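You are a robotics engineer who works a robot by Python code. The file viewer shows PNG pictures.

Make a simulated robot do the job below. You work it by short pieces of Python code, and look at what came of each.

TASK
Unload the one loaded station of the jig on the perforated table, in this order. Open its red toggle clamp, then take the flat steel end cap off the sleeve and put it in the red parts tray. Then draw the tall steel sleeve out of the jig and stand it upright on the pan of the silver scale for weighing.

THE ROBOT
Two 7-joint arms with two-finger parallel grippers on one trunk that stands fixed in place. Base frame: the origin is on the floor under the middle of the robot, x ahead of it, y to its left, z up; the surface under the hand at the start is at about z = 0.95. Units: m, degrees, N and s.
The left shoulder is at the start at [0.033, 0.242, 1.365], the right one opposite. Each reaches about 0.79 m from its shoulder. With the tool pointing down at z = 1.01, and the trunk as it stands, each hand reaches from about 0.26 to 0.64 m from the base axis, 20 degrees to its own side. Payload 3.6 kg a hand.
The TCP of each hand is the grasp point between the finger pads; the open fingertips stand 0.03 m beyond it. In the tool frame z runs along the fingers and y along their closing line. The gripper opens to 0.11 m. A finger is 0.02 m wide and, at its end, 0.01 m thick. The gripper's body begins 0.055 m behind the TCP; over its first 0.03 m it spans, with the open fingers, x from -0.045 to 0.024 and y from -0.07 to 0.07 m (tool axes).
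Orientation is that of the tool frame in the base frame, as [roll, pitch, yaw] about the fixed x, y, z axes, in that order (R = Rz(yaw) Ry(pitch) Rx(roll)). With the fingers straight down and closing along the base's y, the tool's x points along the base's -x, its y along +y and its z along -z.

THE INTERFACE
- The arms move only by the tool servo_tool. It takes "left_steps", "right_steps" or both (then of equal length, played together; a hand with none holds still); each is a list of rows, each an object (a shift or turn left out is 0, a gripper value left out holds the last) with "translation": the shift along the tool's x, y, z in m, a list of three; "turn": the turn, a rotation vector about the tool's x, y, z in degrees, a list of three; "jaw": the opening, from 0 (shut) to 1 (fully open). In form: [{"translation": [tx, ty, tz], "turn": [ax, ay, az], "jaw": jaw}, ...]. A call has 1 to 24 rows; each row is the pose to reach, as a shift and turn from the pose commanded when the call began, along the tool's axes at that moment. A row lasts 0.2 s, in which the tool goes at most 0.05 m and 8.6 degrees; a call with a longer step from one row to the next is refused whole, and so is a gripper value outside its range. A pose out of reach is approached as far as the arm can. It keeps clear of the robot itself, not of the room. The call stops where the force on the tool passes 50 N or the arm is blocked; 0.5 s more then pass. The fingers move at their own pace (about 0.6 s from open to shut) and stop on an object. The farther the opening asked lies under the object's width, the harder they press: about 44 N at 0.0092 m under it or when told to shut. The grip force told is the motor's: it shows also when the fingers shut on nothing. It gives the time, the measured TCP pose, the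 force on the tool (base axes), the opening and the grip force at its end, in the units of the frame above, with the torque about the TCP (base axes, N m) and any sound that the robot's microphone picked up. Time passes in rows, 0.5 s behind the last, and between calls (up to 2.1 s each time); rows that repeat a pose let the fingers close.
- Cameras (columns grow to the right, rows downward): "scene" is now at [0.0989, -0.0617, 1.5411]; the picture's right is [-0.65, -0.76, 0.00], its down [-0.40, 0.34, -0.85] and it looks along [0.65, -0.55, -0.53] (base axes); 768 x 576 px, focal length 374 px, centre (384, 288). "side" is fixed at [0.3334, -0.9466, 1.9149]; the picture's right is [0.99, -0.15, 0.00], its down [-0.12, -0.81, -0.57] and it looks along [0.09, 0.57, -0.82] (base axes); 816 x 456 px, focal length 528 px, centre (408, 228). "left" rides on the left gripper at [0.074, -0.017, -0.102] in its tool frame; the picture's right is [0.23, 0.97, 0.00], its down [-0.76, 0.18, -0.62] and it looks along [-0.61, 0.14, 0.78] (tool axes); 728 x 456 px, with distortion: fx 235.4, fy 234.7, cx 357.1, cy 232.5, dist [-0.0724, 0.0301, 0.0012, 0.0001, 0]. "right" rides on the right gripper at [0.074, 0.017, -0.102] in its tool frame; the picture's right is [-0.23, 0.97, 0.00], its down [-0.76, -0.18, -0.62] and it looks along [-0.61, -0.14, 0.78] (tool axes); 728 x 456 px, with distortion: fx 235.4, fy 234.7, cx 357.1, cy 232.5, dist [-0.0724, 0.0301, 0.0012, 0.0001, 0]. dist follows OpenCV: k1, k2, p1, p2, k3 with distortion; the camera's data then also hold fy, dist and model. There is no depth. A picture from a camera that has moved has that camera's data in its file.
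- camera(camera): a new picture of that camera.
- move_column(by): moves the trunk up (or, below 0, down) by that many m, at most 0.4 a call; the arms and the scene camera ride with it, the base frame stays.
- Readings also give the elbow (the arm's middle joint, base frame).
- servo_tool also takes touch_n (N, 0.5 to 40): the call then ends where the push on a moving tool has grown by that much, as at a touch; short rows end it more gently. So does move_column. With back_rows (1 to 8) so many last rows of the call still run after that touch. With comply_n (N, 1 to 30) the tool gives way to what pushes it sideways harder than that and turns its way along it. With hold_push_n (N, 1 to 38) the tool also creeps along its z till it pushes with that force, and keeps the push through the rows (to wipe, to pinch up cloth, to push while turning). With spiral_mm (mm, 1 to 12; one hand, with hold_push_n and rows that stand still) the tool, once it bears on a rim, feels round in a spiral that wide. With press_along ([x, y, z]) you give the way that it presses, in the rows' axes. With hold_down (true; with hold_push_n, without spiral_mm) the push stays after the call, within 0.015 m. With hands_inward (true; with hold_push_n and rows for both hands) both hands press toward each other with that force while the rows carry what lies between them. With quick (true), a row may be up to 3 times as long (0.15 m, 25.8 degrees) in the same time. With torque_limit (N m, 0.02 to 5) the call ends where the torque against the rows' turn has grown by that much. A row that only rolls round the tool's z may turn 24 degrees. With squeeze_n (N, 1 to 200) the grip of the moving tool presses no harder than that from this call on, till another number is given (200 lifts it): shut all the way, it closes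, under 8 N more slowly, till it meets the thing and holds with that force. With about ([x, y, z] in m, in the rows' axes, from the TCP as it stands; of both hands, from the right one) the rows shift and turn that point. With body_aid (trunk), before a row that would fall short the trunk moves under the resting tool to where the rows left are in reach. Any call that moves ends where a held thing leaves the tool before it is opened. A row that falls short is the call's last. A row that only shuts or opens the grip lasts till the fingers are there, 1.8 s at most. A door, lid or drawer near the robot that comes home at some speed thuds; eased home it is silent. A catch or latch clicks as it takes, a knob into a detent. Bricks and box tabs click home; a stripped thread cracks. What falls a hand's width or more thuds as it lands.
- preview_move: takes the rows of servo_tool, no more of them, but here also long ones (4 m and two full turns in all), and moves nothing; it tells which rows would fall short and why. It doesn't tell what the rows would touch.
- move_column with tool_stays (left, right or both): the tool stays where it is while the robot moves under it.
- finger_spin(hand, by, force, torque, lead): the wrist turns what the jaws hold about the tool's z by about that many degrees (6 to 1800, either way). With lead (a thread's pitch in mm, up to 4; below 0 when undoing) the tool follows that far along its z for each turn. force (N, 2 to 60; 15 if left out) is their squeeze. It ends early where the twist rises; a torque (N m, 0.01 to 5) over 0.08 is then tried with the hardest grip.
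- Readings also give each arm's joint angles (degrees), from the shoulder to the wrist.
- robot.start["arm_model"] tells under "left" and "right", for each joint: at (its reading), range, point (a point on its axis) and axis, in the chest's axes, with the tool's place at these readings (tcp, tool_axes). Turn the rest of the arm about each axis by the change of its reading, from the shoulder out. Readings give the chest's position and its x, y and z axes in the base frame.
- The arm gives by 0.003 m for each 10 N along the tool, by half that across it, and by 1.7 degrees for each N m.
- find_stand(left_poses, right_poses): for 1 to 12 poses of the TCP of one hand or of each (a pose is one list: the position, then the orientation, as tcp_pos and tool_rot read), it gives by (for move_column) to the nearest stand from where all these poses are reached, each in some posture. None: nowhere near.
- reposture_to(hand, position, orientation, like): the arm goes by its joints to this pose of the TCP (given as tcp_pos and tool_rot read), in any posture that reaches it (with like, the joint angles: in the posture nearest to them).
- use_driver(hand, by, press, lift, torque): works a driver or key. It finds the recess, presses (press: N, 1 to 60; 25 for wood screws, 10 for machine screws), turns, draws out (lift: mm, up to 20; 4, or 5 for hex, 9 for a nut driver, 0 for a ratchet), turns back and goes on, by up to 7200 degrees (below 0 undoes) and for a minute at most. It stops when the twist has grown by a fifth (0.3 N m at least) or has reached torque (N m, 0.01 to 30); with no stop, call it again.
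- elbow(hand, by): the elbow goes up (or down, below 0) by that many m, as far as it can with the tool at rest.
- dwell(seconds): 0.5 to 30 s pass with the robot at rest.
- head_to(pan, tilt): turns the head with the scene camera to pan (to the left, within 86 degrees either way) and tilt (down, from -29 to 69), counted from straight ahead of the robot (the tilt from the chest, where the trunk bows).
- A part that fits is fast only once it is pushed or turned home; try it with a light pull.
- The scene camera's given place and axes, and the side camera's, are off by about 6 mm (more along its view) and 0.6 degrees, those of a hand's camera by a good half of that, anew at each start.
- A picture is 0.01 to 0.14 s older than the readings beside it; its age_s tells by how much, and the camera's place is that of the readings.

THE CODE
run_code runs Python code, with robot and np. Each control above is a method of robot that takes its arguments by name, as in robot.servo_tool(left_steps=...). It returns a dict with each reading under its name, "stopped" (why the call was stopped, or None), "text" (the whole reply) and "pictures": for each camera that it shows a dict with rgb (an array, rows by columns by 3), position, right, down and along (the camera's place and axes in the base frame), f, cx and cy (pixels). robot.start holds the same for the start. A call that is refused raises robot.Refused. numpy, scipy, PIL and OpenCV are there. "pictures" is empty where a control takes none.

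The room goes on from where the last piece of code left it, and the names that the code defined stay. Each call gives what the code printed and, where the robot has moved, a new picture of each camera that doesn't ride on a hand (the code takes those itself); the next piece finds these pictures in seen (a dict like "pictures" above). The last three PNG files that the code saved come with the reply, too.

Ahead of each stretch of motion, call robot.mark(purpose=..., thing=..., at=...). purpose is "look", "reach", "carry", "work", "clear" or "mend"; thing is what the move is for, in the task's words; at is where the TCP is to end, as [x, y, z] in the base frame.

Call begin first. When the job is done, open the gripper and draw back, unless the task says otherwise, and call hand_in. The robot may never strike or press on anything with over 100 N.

Request:
begin()

```text
The code runs in /workdir/runs/start0.
clock: 0.0
left_tcp_pos: [0.4109, -0.0342, 1.3973]
left_tool_rot: [-180.0, 0.1, -180.0]
left_wrist_force: [0.7, 0.4, -0.6]
left_wrist_torque: [0.01, -0.01, 0.01]
left_grip_width: 0.1102
left_grasp_force: 0.0
left_joint angles: [127.7, 2.2, -97.5, 72.6, -93.6, 117.4, -149.7]
left_elbow: [0.2869, 0.2233, 1.5445]
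right_tcp_pos: [0.3147, -0.4371, 1.3822]
right_tool_rot: [180.0, 0.1, 180.0]
right_wrist_force: [-0.6, -0.4, -0.5]
right_wrist_torque: [0.01, -0.02, 0.03]
right_grip_width: 0.1102
right_grasp_force: 0.0
right_joint angles: [11.4, 129.7, -0.6, 107.8, 163.9, -105.8, 46.7]
right_elbow: [0.0302, -0.4809, 1.5673]
trunk travel left (down, up): [-0.479, 0.284]
chest position: [0.0131, -0.0014, 1.3656]
chest axes: [[0.9994, 0.0, -0.0352], [0.0, 1.0, 0.0002], [0.0352, -0.0002, 0.9994]]
head pan, tilt: [-40.4, 31.7]
at 0 s; pictures: scene, side
```

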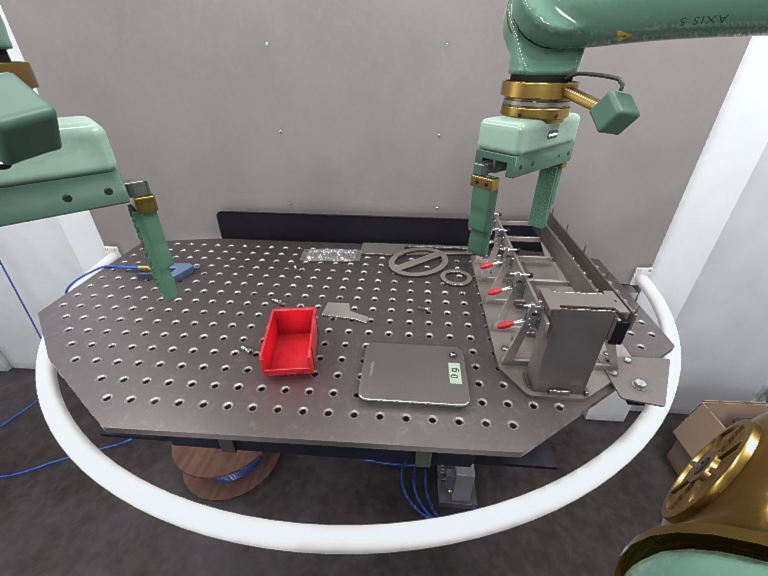

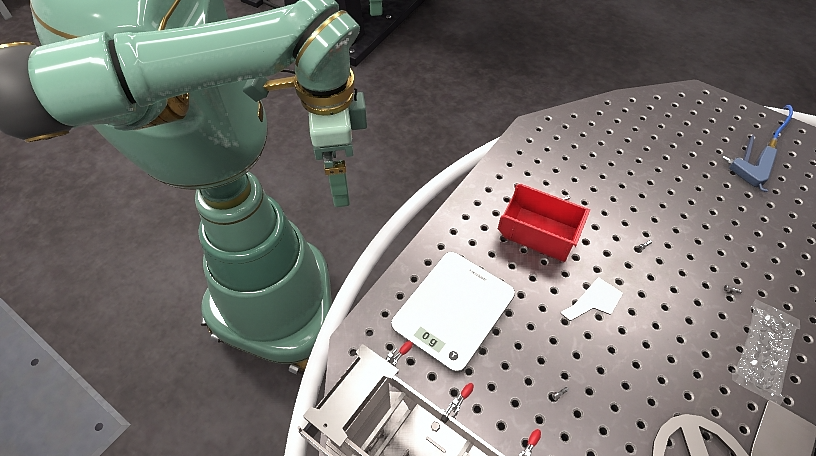

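```python
from PIL import Image
import cv2, json
print(robot.start.keys())
print(robot.start['arm_model'])
P=robot.start['pictures']
for k,v in P.items():
    print(k,{a:b for a,b in v.items() if a!='rgb'})
def crop(rgb,box,s,name):
    im=Image.fromarray(rgb).crop(box)
    im=im.resize((im.width*s,im.height*s),Image.LANCZOS); im.save(name)
crop(P['scene']['rgb'],(440,190,680,420),4,'a.png')
crop(P['side']['rgb'],(280,316,580,456),4,'b.png')
r=robot.camera(camera='right')
print({a:b for a,b in r['pictures']['right'].items() if a!='rgb'})
Image.fromarray(r['pictures']['right']['rgb']).resize((1456,912),Image.LANCZOS).save('c.png')
```

```text
dict_keys(['stopped', 'text', 'clock', 'left_tcp_pos', 'left_tool_rot', 'left_wrist_force', 'left_wrist_torque', 'left_grip_width', 'left_grasp_force', 'left_joint angles', 'left_elbow', 'right_tcp_pos', 'right_tool_rot', 'right_wrist_force', 'right_wrist_torque', 'right_grip_width', 'right_grasp_force', 'right_joint angles', 'right_elbow', 'trunk travel left (down, up)', 'chest position', 'chest axes', 'head pan, tilt', 'pictures', 'arm_model'])
{'left': {'at': [127.75, 2.23, -97.54, 72.6, -93.63, 117.36, -149.73], 'range': [[-66.0, 170.0], [-23.0, 147.0], [-147.0, 147.0], [2.0, 144.0], [-164.0, 164.0], [-164.0, 164.0], [-172.0, 172.0]], 'point': [[0.0195, 0.174, 0.0002], [0.0195, 0.242, 0.0002], [0.0935, 0.2457, 0.0575], [0.2692, 0.2253, 0.1888], [0.3218, 0.149, 0.2164], [0.3888, -0.0338, 0.2373], [0.3907, -0.0338, 0.1823]], 'axis': [[0.0, -1.0, 0.0002], [-0.6124, 0.0002, 0.7905], [-0.7899, -0.0391, -0.612], [0.6031, 0.131, -0.7869], [-0.3421, 0.9336, -0.1068], [0.4185, 0.7481, 0.515], [-0.0353, 0.0003, 0.9994]], 'slides': [False, False, False, False, False, False, False], 'tcp': [0.3955, -0.0339, 0.0474], 'tool_axes': [[-0.9994,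 -0.0001, -0.0353], [-0.0001, 1.0, -0.0003], [0.0353, -0.0003, -0.9994]]}, 'right': {'at': [11.43, 129.72, -0.59, 107.85, 163.86, -105.81, 46.74], 'range': [[-66.0, 170.0], [-23.0, 147.0], [-147.0, 147.0], [2.0, 144.0], [-164.0, 164.0], [-164.0, 164.0], [-172.0, 172.0]], 'point': [[0.0195, -0.1734, 0.0003], [0.0195, -0.2414, 0.0003], [0.0077, -0.3134, 0.0589], [0.0086, -0.4816, 0.2013], [0.1035, -0.4818, 0.2195], [0.2941, -0.4369, 0.2174], [0.2961, -0.4369, 0.1624]], 'axis': [[0.0, -1.0, 0.0002], [-0.9801, 0.0, -0.1984], [-0.1268, -0.769, 0.6265], [-0.1426, 0.6392, 0.7557], [0.9733, 0.2295, -0.0105], [0.6487, -0.5936, -0.4762], [0.0366, -0.0008, -0.9993]], 'slides': [False, False, False, False, False, False, False], 'tcp': [0.3011, -0.437, 0.0275], 'tool_axes': [[-0.9993, -0.0003, -0.0366], [-0.0003, 1.0, -0.0009], [0.0366, -0.0008, -0.9993]]}}
scene {'position': array([ 0.0989, -0.0617,  1.5411]), 'right': array([-6.479e-01, -7.617e-01,  1.000e-04]), 'down': array([-0.4   ,  0.3402, -0.851 ]), 'along': array([ 0.6482, -0.5514, -0.5251]), 'f': 374.1, 'cx': 384.0, 'cy': 288.0, 'age_s': 0.043}
right {'position': array([ 0.2401, -0.4214,  1.4832]), 'right': array([2.273e-01, 9.738e-01, 5.000e-04]), 'down': array([ 0.7609, -0.178 ,  0.624 ]), 'along': array([ 0.6077, -0.1413, -0.7815]), 'f': 235.4, 'cx': 357.1, 'cy': 232.5, 'fy': 234.7, 'dist': array([-0.0724,  0.0301,  0.0012,  0.0001,  0.    ]), 'model': 'radial', 'age_s': 0.036}
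left {'position': array([ 0.3365, -0.0515,  1.5012]), 'right': array([-0.2277,  0.9737,  0.0012]), 'down': array([0.7622, 0.1775, 0.6226]), 'along': array([ 0.6061,  0.1427, -0.7825]), 'f': 235.4, 'cx': 357.1, 'cy': 232.5, 'fy': 234.7, 'dist': array([-0.0724,  0.0301,  0.0012,  0.0001,  0.    ]), 'model': 'radial', 'age_s': 0.044}
side {'position': array([ 0.3334, -0.9466,  1.9149]), 'right': array([ 0.9885, -0.151 ,  0.    ]), 'down': array([-0.1237, -0.8096, -0.5738]), 'along': array([ 0.0867,  0.5672, -0.819 ]), 'f': 527.6, 'cx': 408.0, 'cy': 228.0, 'age_s': 0.026}
{'position': array([ 0.2401, -0.4214,  1.4832]), 'right': array([2.273e-01, 9.738e-01, 5.000e-04]), 'down': array([ 0.7609, -0.178 ,  0.624 ]), 'along': array([ 0.6077, -0.1413, -0.7815]), 'f': 235.4, 'cx': 357.1, 'cy': 232.5, 'fy': 234.7, 'dist': array([-0.0724,  0.0301,  0.0012,  0.0001,  0.    ]), 'model': 'radial', 'age_s': 0.036}
at 0 s; pictures: a.png, b.png, c.png
```

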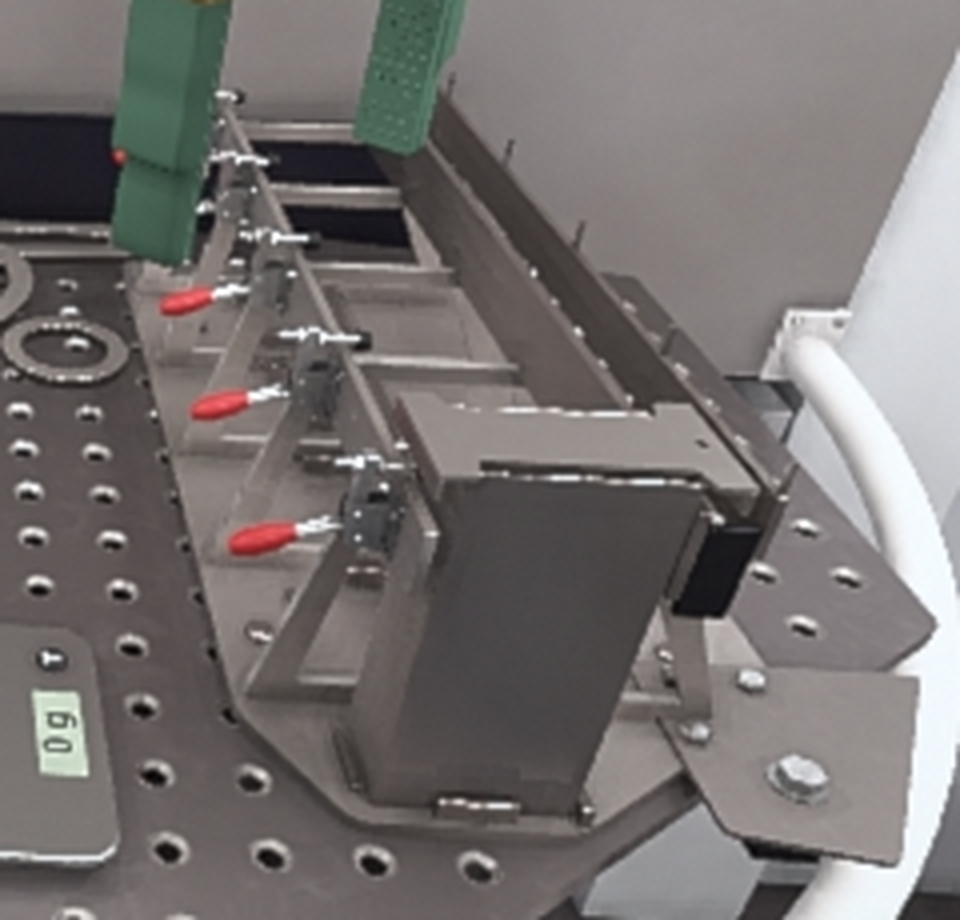

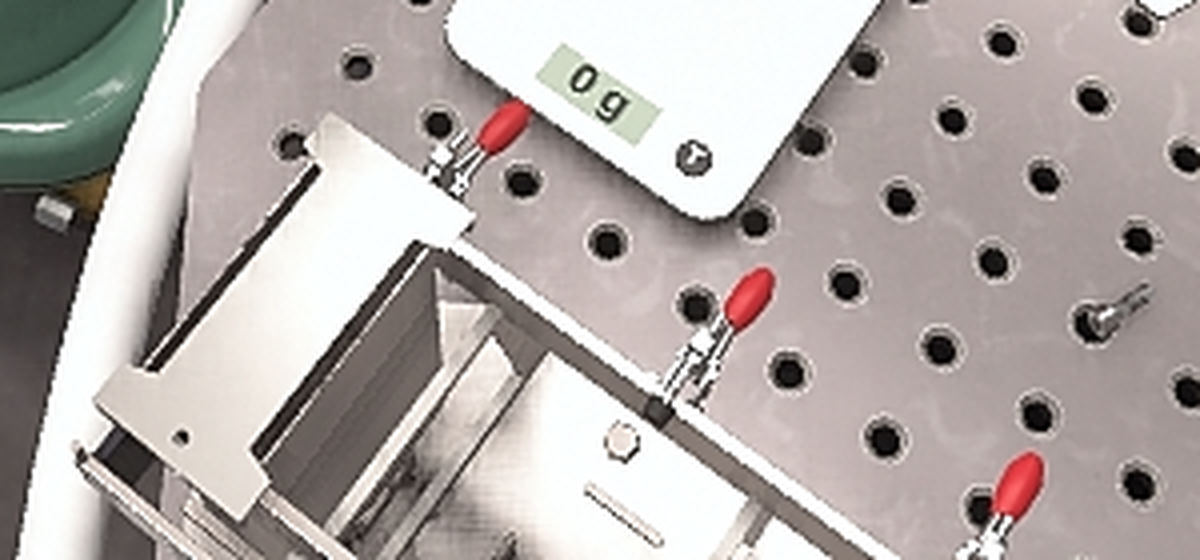

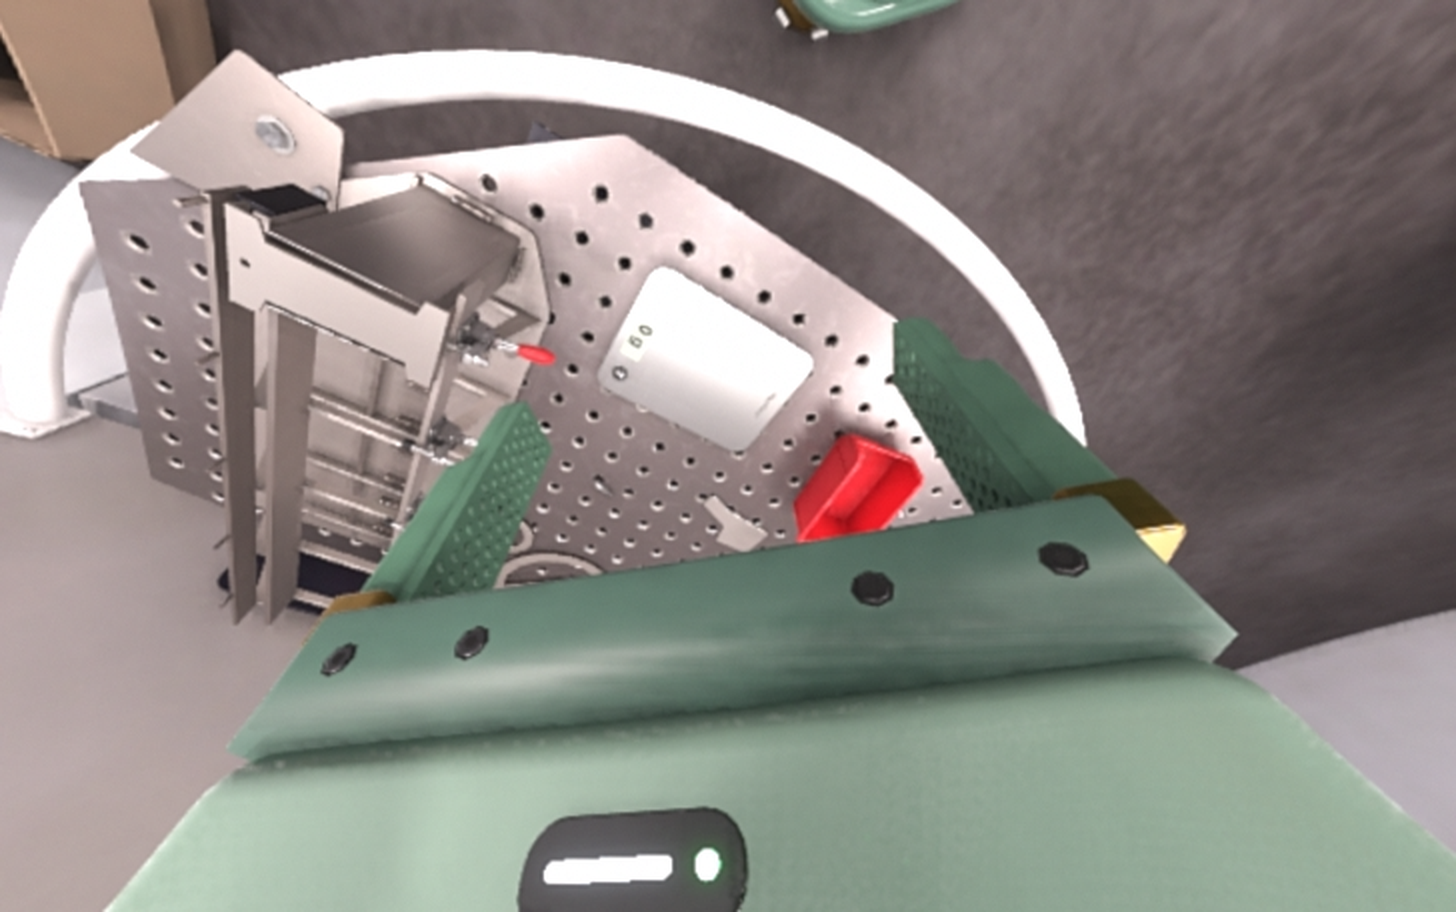

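```python
P0={k:dict(v) for k,v in P.items()}
def cropg(rgb,box,s,name,step=10):
    from PIL import ImageDraw
    im=Image.fromarray(rgb).crop(box)
    im=im.resize((im.width*s,im.height*s),Image.BICUBIC)
    d=ImageDraw.Draw(im)
    for x in range((box[0]//step+1)*step,box[2],step):
        X=(x-box[0]+0.5)*s; d.line([(X,0),(X,8)],fill=(255,255,0)); d.text((X+2,8),str(x),fill=(255,255,0))
    for y in range((box[1]//step+1)*step,box[3],step):
        Y=(y-box[1]+0.5)*s; d.line([(0,Y),(8,Y)],fill=(255,255,0)); d.text((10,Y-5),str(y),fill=(255,255,0))
    im.save(name)
cropg(P['scene']['rgb'],(485,270,645,410),7,'a.png')
cropg(P['side']['rgb'],(290,330,430,456),8,'b.png')
cropg(P['right']['rgb'],(95,75,295,215),6,'c.png')
```

```text
at 0 s; pictures: a.png, b.png, c.png
```

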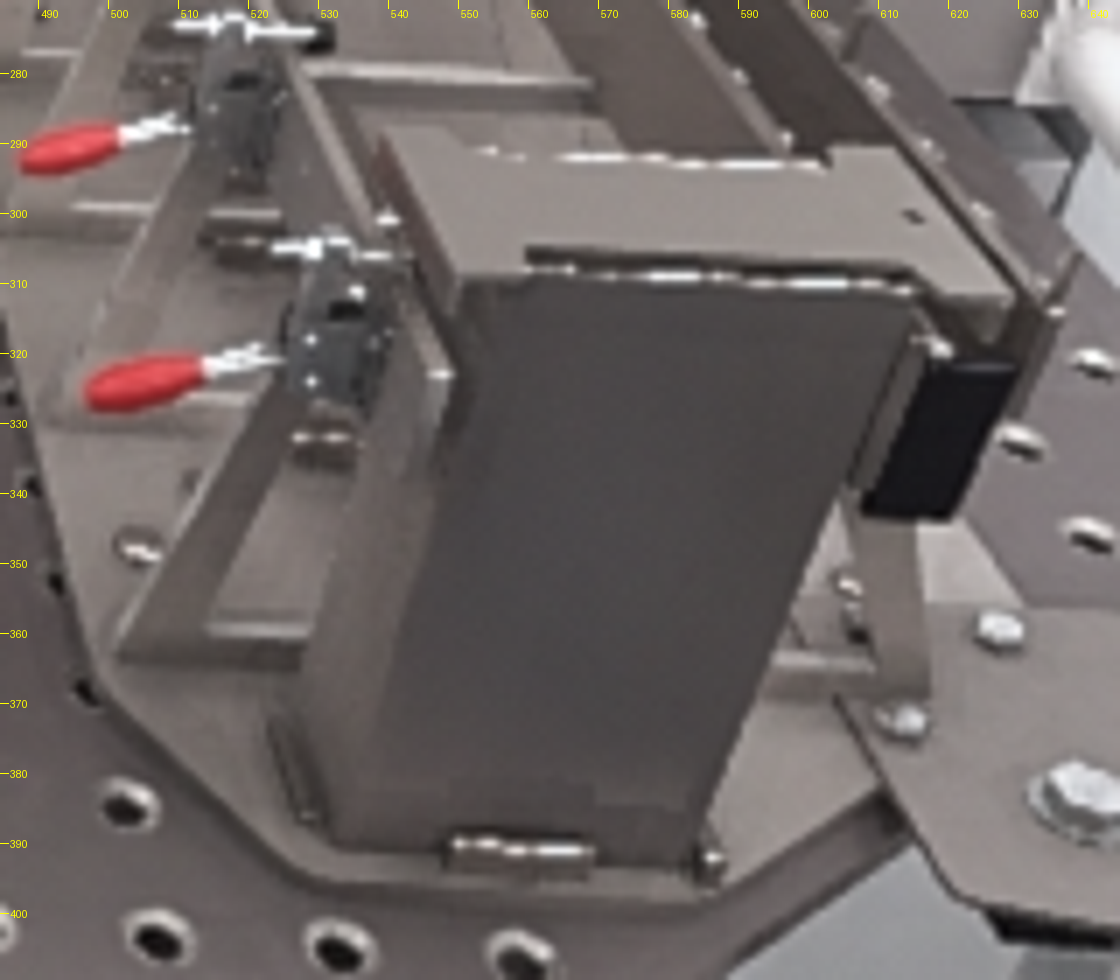

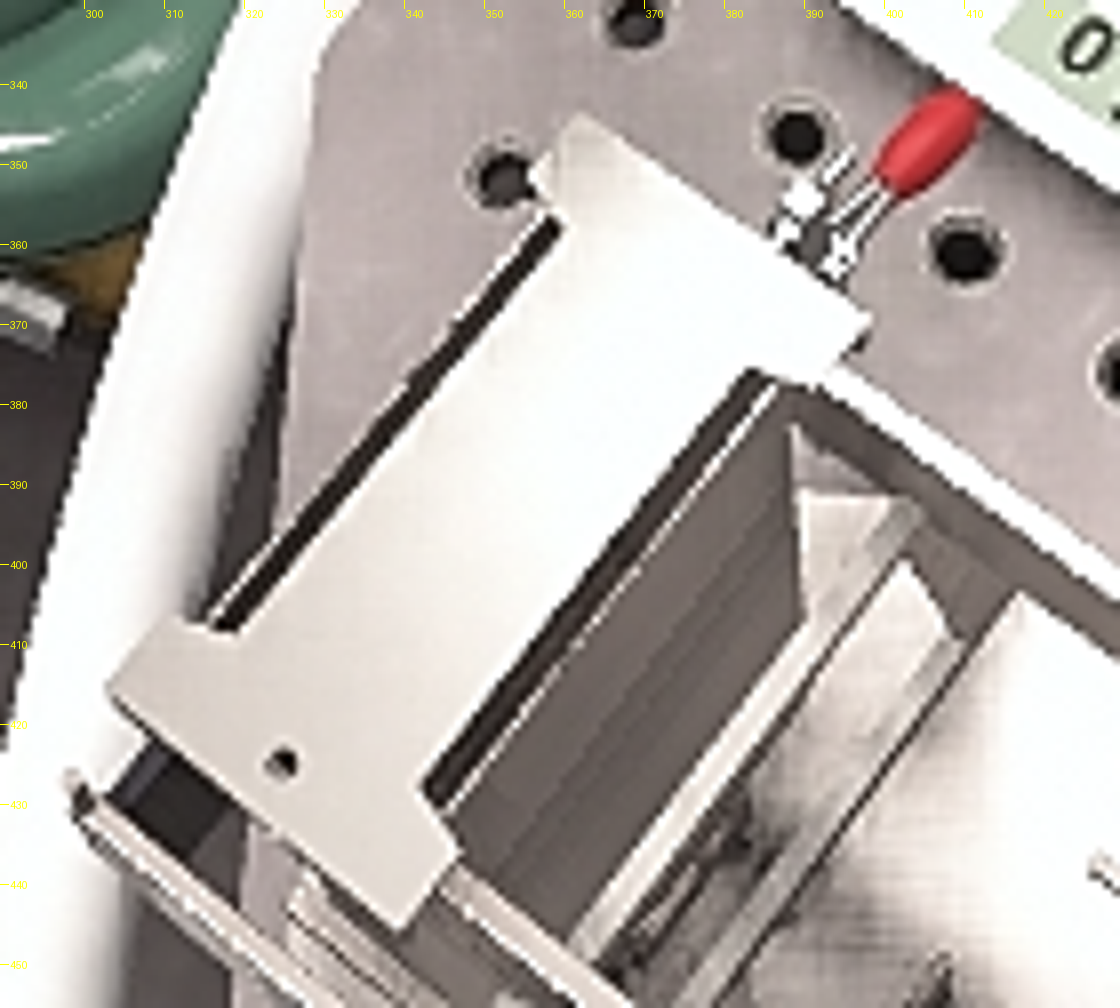

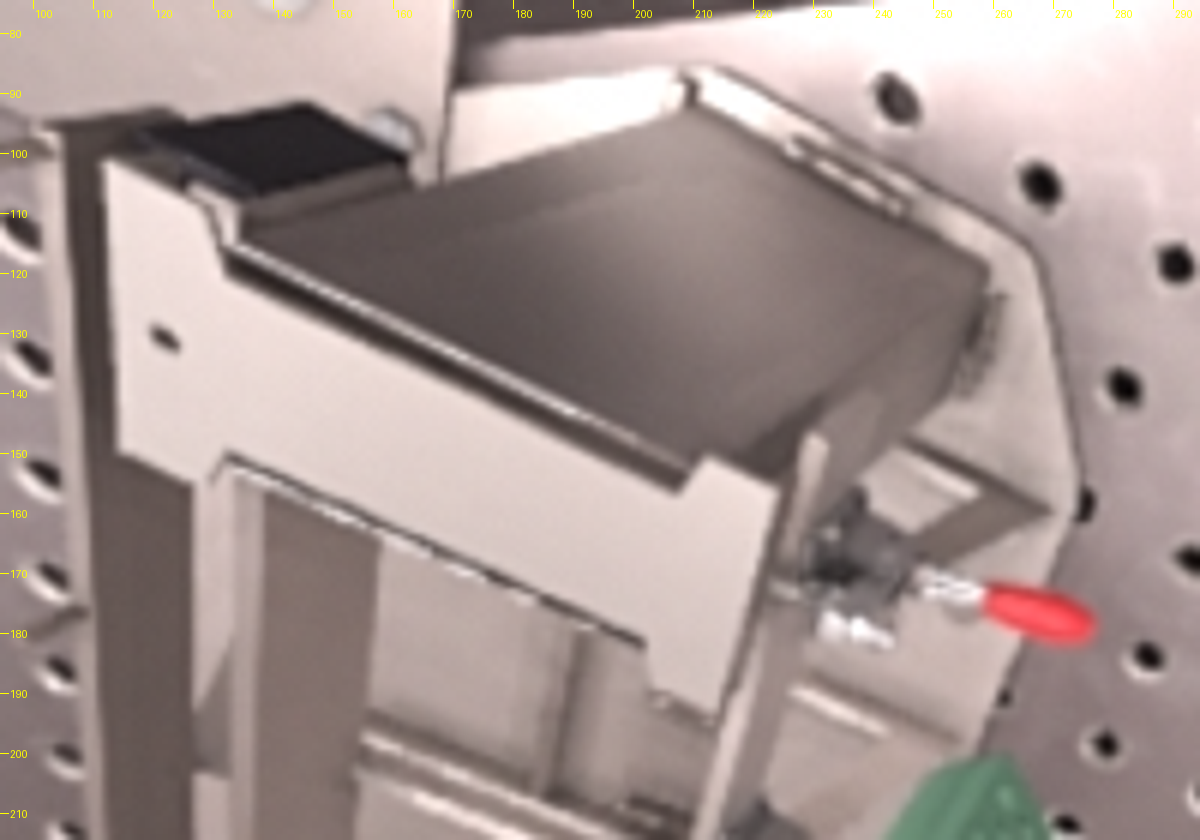

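```python
from scipy.spatial.transform import Rotation as Rot
def ray(c,uv):
    u,v=uv
    if 'dist' in c:
        K=np.array([[c['f'],0,c['cx']],[0,c['fy'],c['cy']],[0,0,1]])
        x,y=cv2.undistortPointsIter(np.array([[[u,v]]],float),K,np.array(c['dist']),None,None,(3,100,1e-10))[0,0]
    else:
        x=(u-c['cx'])/c['f']; y=(v-c['cy'])/c['f']
    d=x*np.array(c['right'])+y*np.array(c['down'])+np.array(c['along'])
    return np.array(c['position']),d/np.linalg.norm(d)
def proj(c,p):
    q=np.array(p)-c['position']
    x,y,z=q@c['right'],q@c['down'],q@c['along']
    x/=z;y/=z
    if 'dist' in c:
        k1,k2,p1,p2,k3=c['dist']; r2=x*x+y*y; s=1+k1*r2+k2*r2*r2
        x,y=x*s+2*p1*x*y+p2*(r2+2*x*x), y*s+p1*(r2+2*y*y)+2*p2*x*y
        return np.array([c['f']*x+c['cx'],c['fy']*y+c['cy']])
    return np.array([c['f']*x+c['cx'],c['f']*y+c['cy']])
def tri(obs):
    A=np.zeros((3,3));b=np.zeros(3)
    for c,uv in obs:
        o,d=ray(c,uv);M=np.eye(3)-np.outer(d,d);A+=M;b+=M@o
    p=np.linalg.solve(A,b)
    return p,[np.round(proj(c,p)-uv,1) for c,uv in obs]
def onz(c,uv,z):
    o,d=ray(c,uv);return o+d*(z-o[2])/d[2]
np.set_printoptions(precision=4,suppress=True)
S,D_,R_=P0['scene'],P0['side'],P0['right']
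pts={'A':((550,308.5),(362,343.5),(224,156)),'B':((539.5,288),(398.5,369),(214,194.5)),'C':((629,311.5),(302.5,415.5),(112,101.5)),'D':((612,290.5),(339.5,445.5),(114,150)),'hole':((615,300.3),(324.7,424.7),(122,130.7)),'tip':((496.5,326),(411,341.5),(277,179)),'hb':((513.5,322.5),(400,352.5),(258.5,174.5))}
W={}
for k,(a,b,c) in pts.items():
    p,e=tri([(S,a),(D_,b),(R_,c)]);W[k]=p;print(k,p,e)
cropg(P['scene']['rgb'],(240,290,490,430),5,'a.png')
cropg(P['side']['rgb'],(380,170,610,385),5,'b.png')
Image.fromarray(P['left']['rgb']).resize((1456,912),Image.LANCZOS).save('c.png')
```

```text
A [ 0.3136 -0.6271  1.1693] [array([2.8, 1.6]), array([ 0.7, -0.9]), array([1.2, 2.7])]
B [ 0.3623 -0.6751  1.1702] [array([2.1, 0.8]), array([ 1. , -0.6]), array([1.1, 1.3])]
C [ 0.2213 -0.7202  1.171 ] [array([3.1, 1.2]), array([ 0.4, -0.9]), array([2.9, 3.9])]
D [ 0.2688 -0.7677  1.1719] [array([2.8, 0.8]), array([ 0.4, -0.7]), array([2.8, 2.6])]
hole [ 0.251  -0.7373  1.1713] [array([2.9, 1.2]), array([ 0.5, -0.9]), array([2.4, 3.3])]
tip [ 0.3925 -0.6041  1.0956] [array([2.8, 1.9]), array([ 1.1, -1. ]), array([0.9, 2.1])]
hb [ 0.3713 -0.6254  1.1074] [array([2.8, 1.2]), array([ 1.1, -0.7]), array([1.3, 1.6])]
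at 0 s; pictures: a.png, b.png, c.png
```

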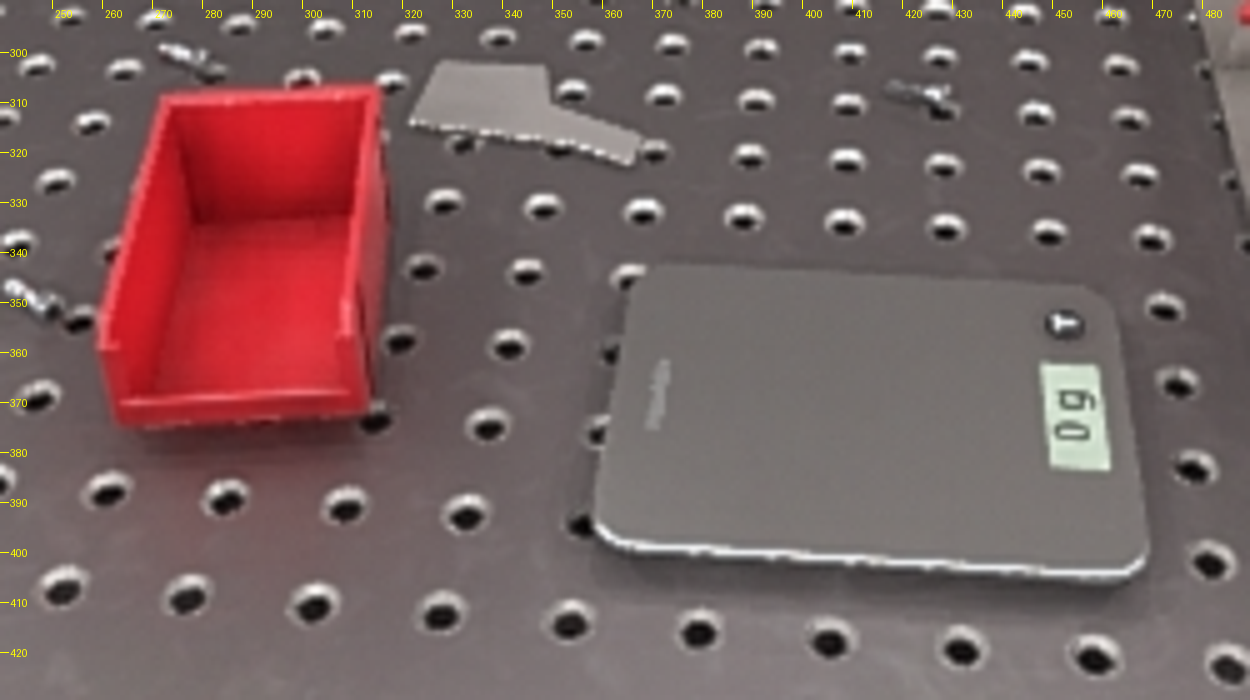

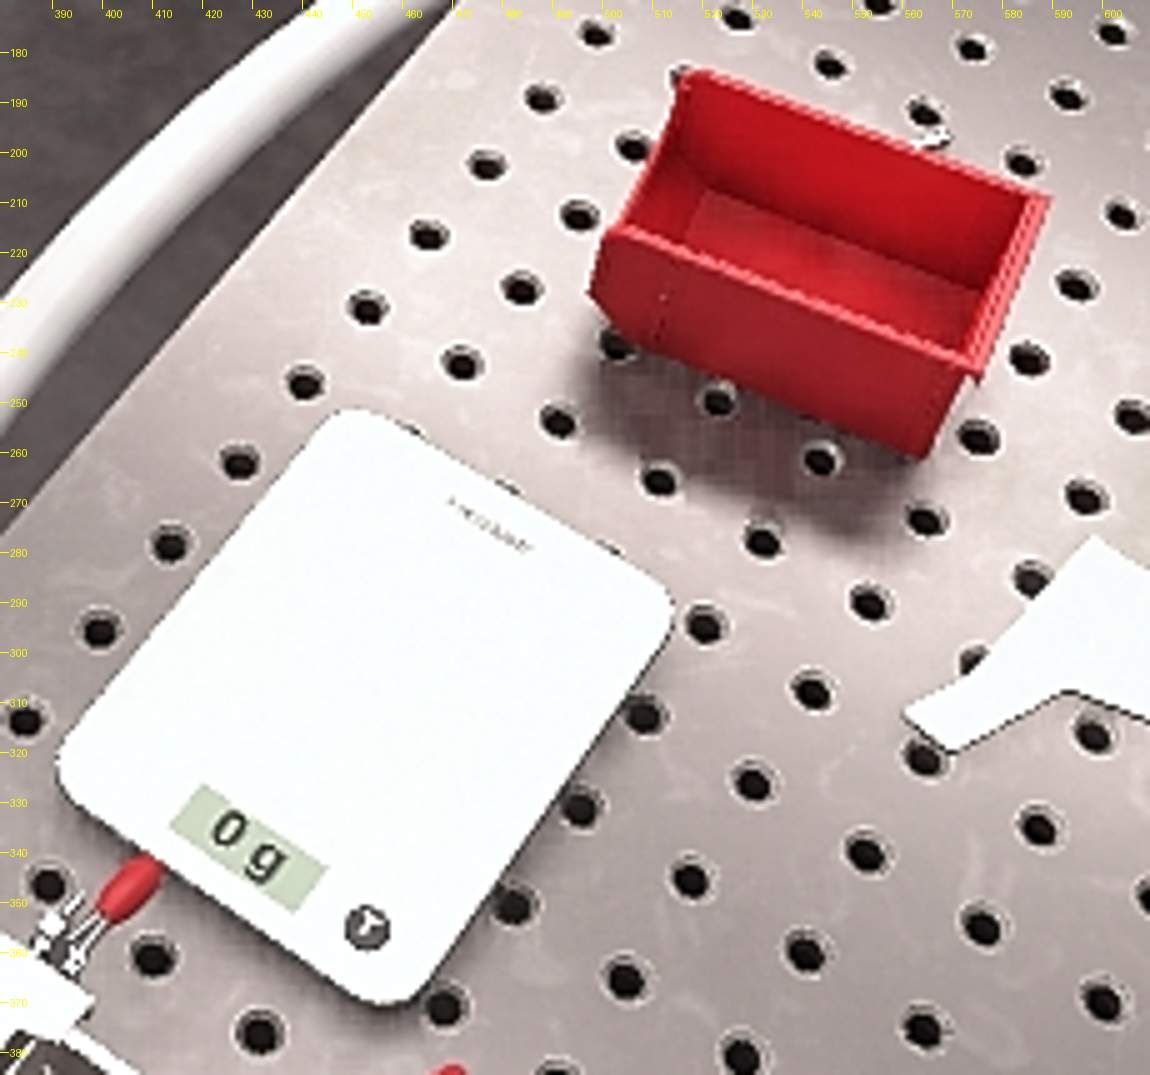

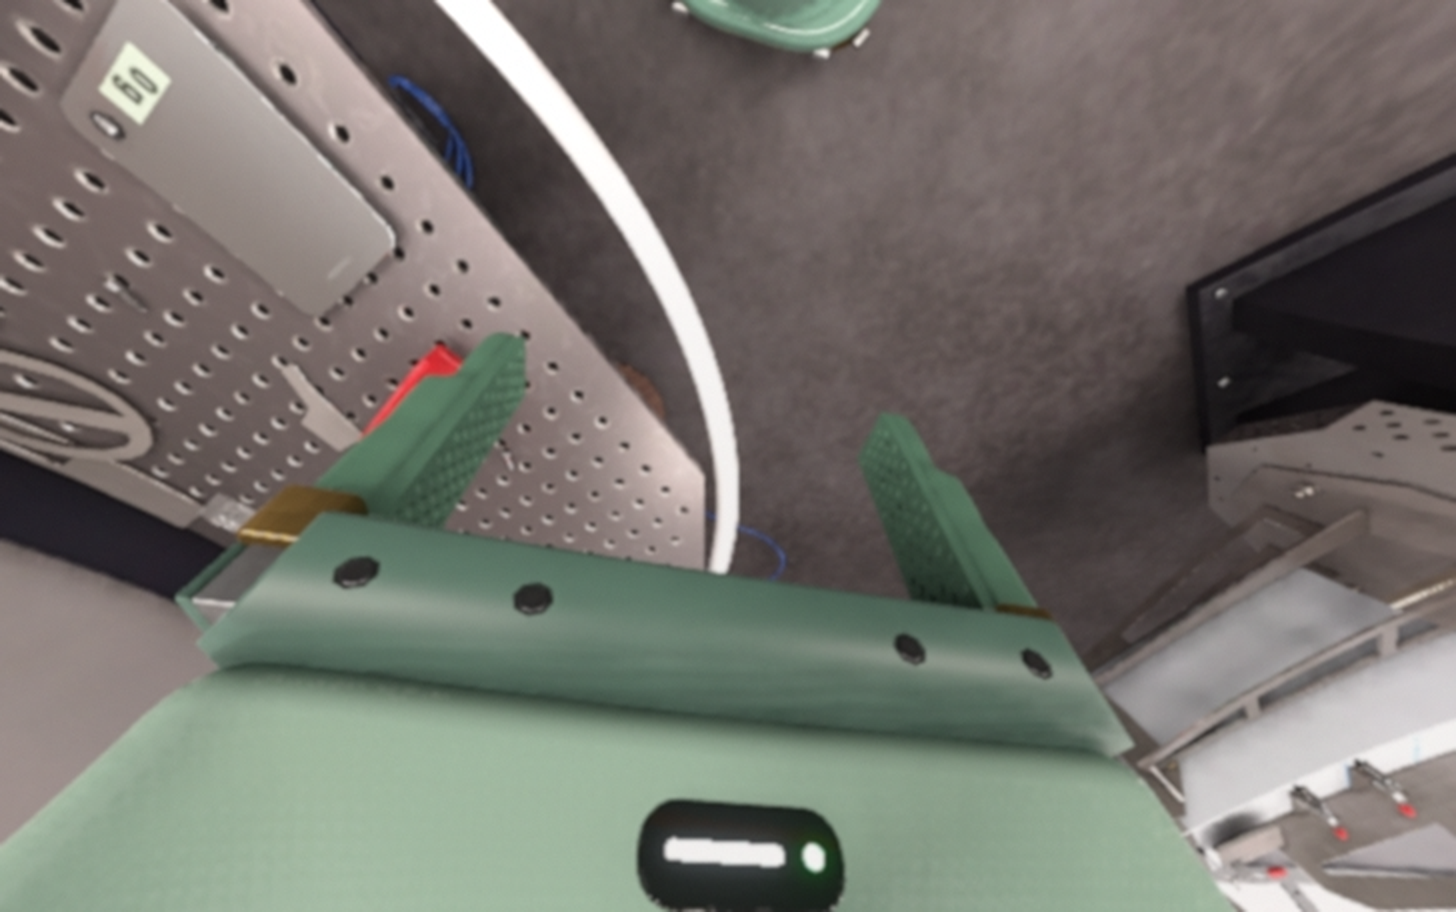

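```python
def projN(c,Pw):
    q=np.asarray(Pw,float)-c['position']
    x,y,z=q@c['right'],q@c['down'],q@c['along']
    z=np.where(z<1e-3,1e-3,z)
    x=x/z;y=y/z
    if 'dist' in c:
        k1,k2,p1,p2,k3=c['dist']; r2=x*x+y*y; s=1+k1*r2+k2*r2*r2
        x,y=x*s+2*p1*x*y+p2*(r2+2*x*x), y*s+p1*(r2+2*y*y)+2*p2*x*y
        return np.stack([c['f']*x+c['cx'],c['fy']*y+c['cy']],-1)
    return np.stack([c['f']*x+c['cx'],c['f']*y+c['cy']],-1)
def rect(c,o,eu,ev,ur,vr,res):
    us=np.arange(ur[0],ur[1],res);vs=np.arange(vr[0],vr[1],res)
    U,V=np.meshgrid(us,vs)
    Pw=np.array(o)+U[...,None]*np.array(eu)+V[...,None]*np.array(ev)
    uv=projN(c,Pw).astype(np.float32)
    return cv2.remap(c['rgb'],uv[...,0],uv[...,1],cv2.INTER_CUBIC)
ims=[rect(P0[k],(0,0,0.95),(1,0,0),(0,-1,0),(0.15,1.0),(0.05,0.95),0.00125) for k in ['scene','side','right','left']]
Image.fromarray(np.vstack([np.hstack(ims[:2]),np.hstack(ims[2:])])).save('a.png')
```

```text
at 0 s; pictures: a.png
```

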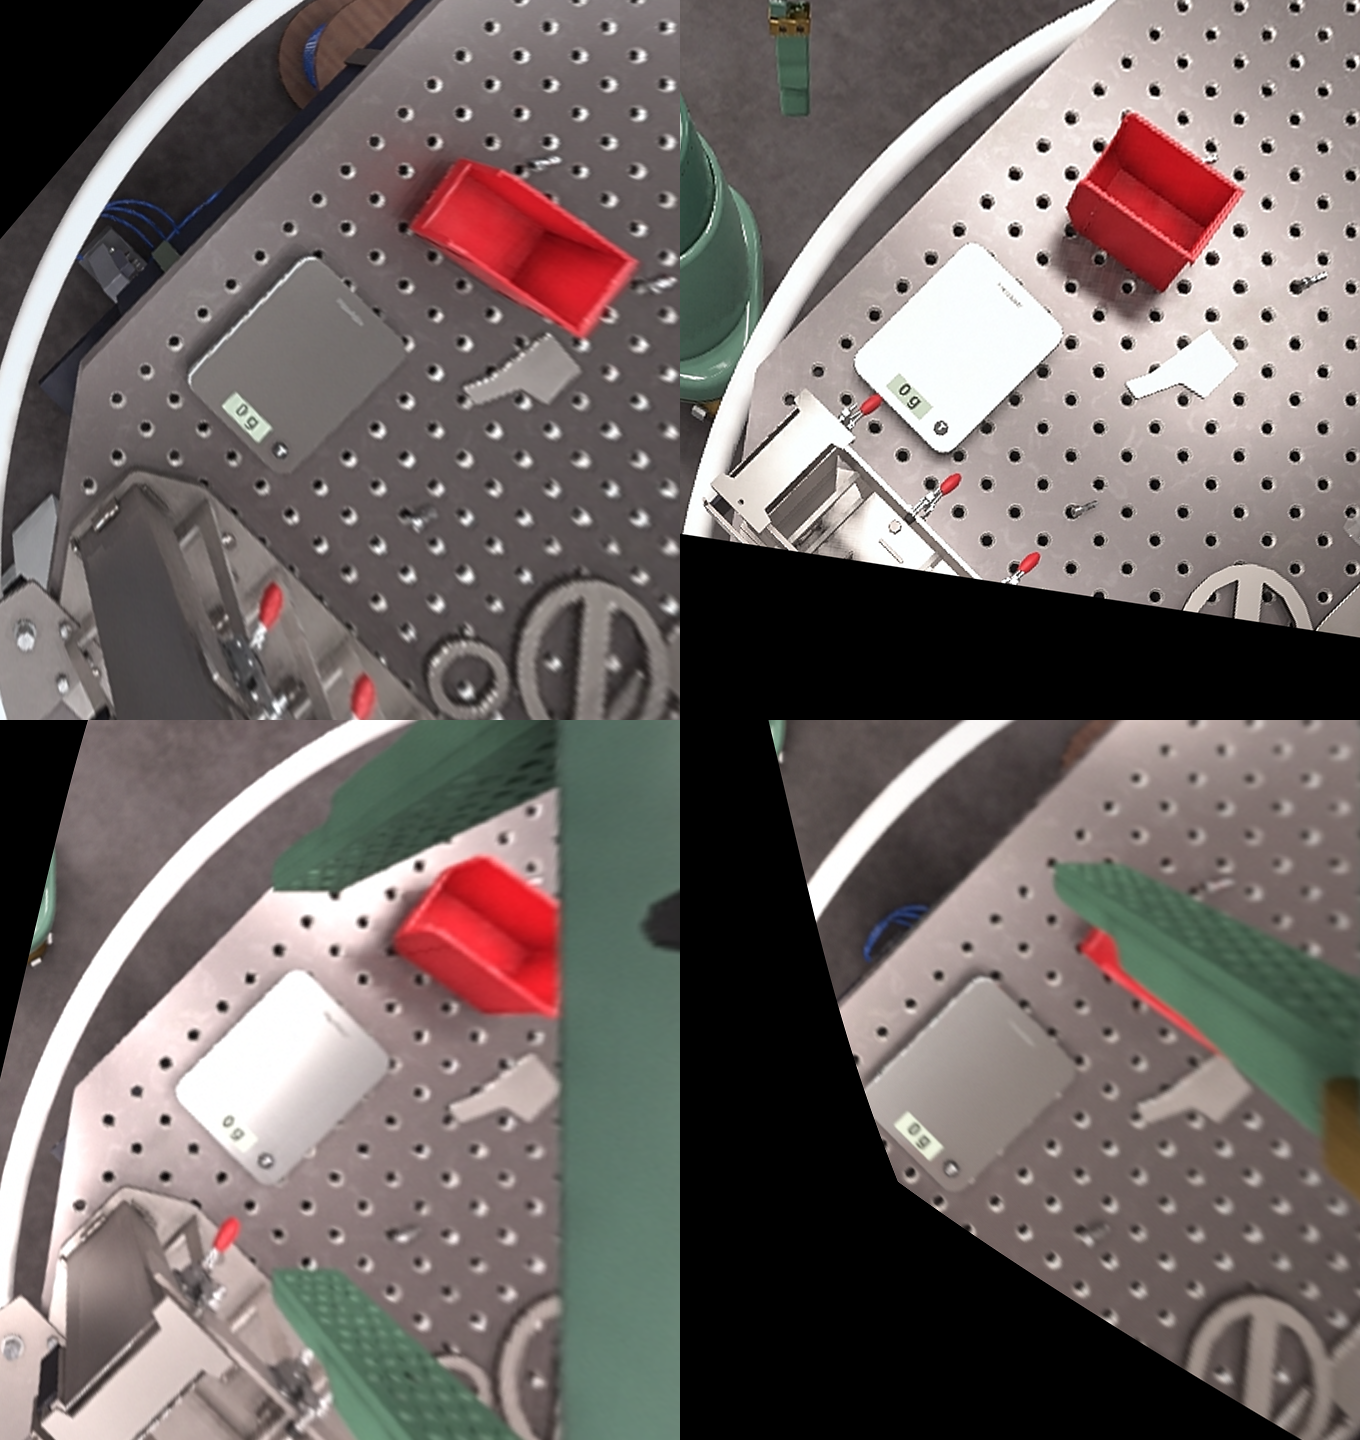

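```python
from scipy import ndimage as ni
from scipy.optimize import least_squares
def holes(c,z=0.95,res=0.001,xr=(0.15,1.15),yr=(-0.05,1.0),dbg=None):
    im=rect(c,(0,0,z),(1,0,0),(0,-1,0),xr,yr,res)
    g=cv2.cvtColor(im,cv2.COLOR_RGB2GRAY)
    bg=cv2.medianBlur(g,41).astype(float)
    d=np.abs(cv2.GaussianBlur(g.astype(float),(0,0),0.7)-bg)/(bg+10)
    m=(d>0.13).astype(np.uint8)
    m=cv2.morphologyEx(m,cv2.MORPH_CLOSE,cv2.getStructuringElement(cv2.MORPH_ELLIPSE,(7,7)))
    m=ni.binary_fill_holes(m)
    lab,n=ni.label(m);out=[]
    for i,sl in enumerate(ni.find_objects(lab)):
        h=sl[0].stop-sl[0].start;w=sl[1].stop-sl[1].start
        if not(14<=h<=27 and 14<=w<=27):continue
        mm=(lab[sl]==i+1).astype(np.uint8)
        cs,_=cv2.findContours(mm,cv2.RETR_EXTERNAL,cv2.CHAIN_APPROX_NONE)
        hull=cv2.convexHull(cs[0]);M=cv2.moments(hull)
        if M['m00']<150 or mm.sum()<0.75*M['m00']:continue
        u=M['m10']/M['m00']+sl[1].start;v=M['m01']/M['m00']+sl[0].start
        out.append((xr[0]+u*res,-(yr[0]+v*res),z))
        cv2.circle(im,(int(round(u)),int(round(v))),10,(0,255,0),1)
    if dbg: Image.fromarray(im).save(dbg)
    return np.array(out)
H={}
for k,n in zip(['scene','side','right','left'],['a.png','b.png','c.png',None]):
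    H[k]=holes(P0[k],dbg=n);print(k,len(H[k]))
```

```text
scene 125
side 141
right 69
left 80
at 0 s; pictures: a.png, b.png, c.png
```

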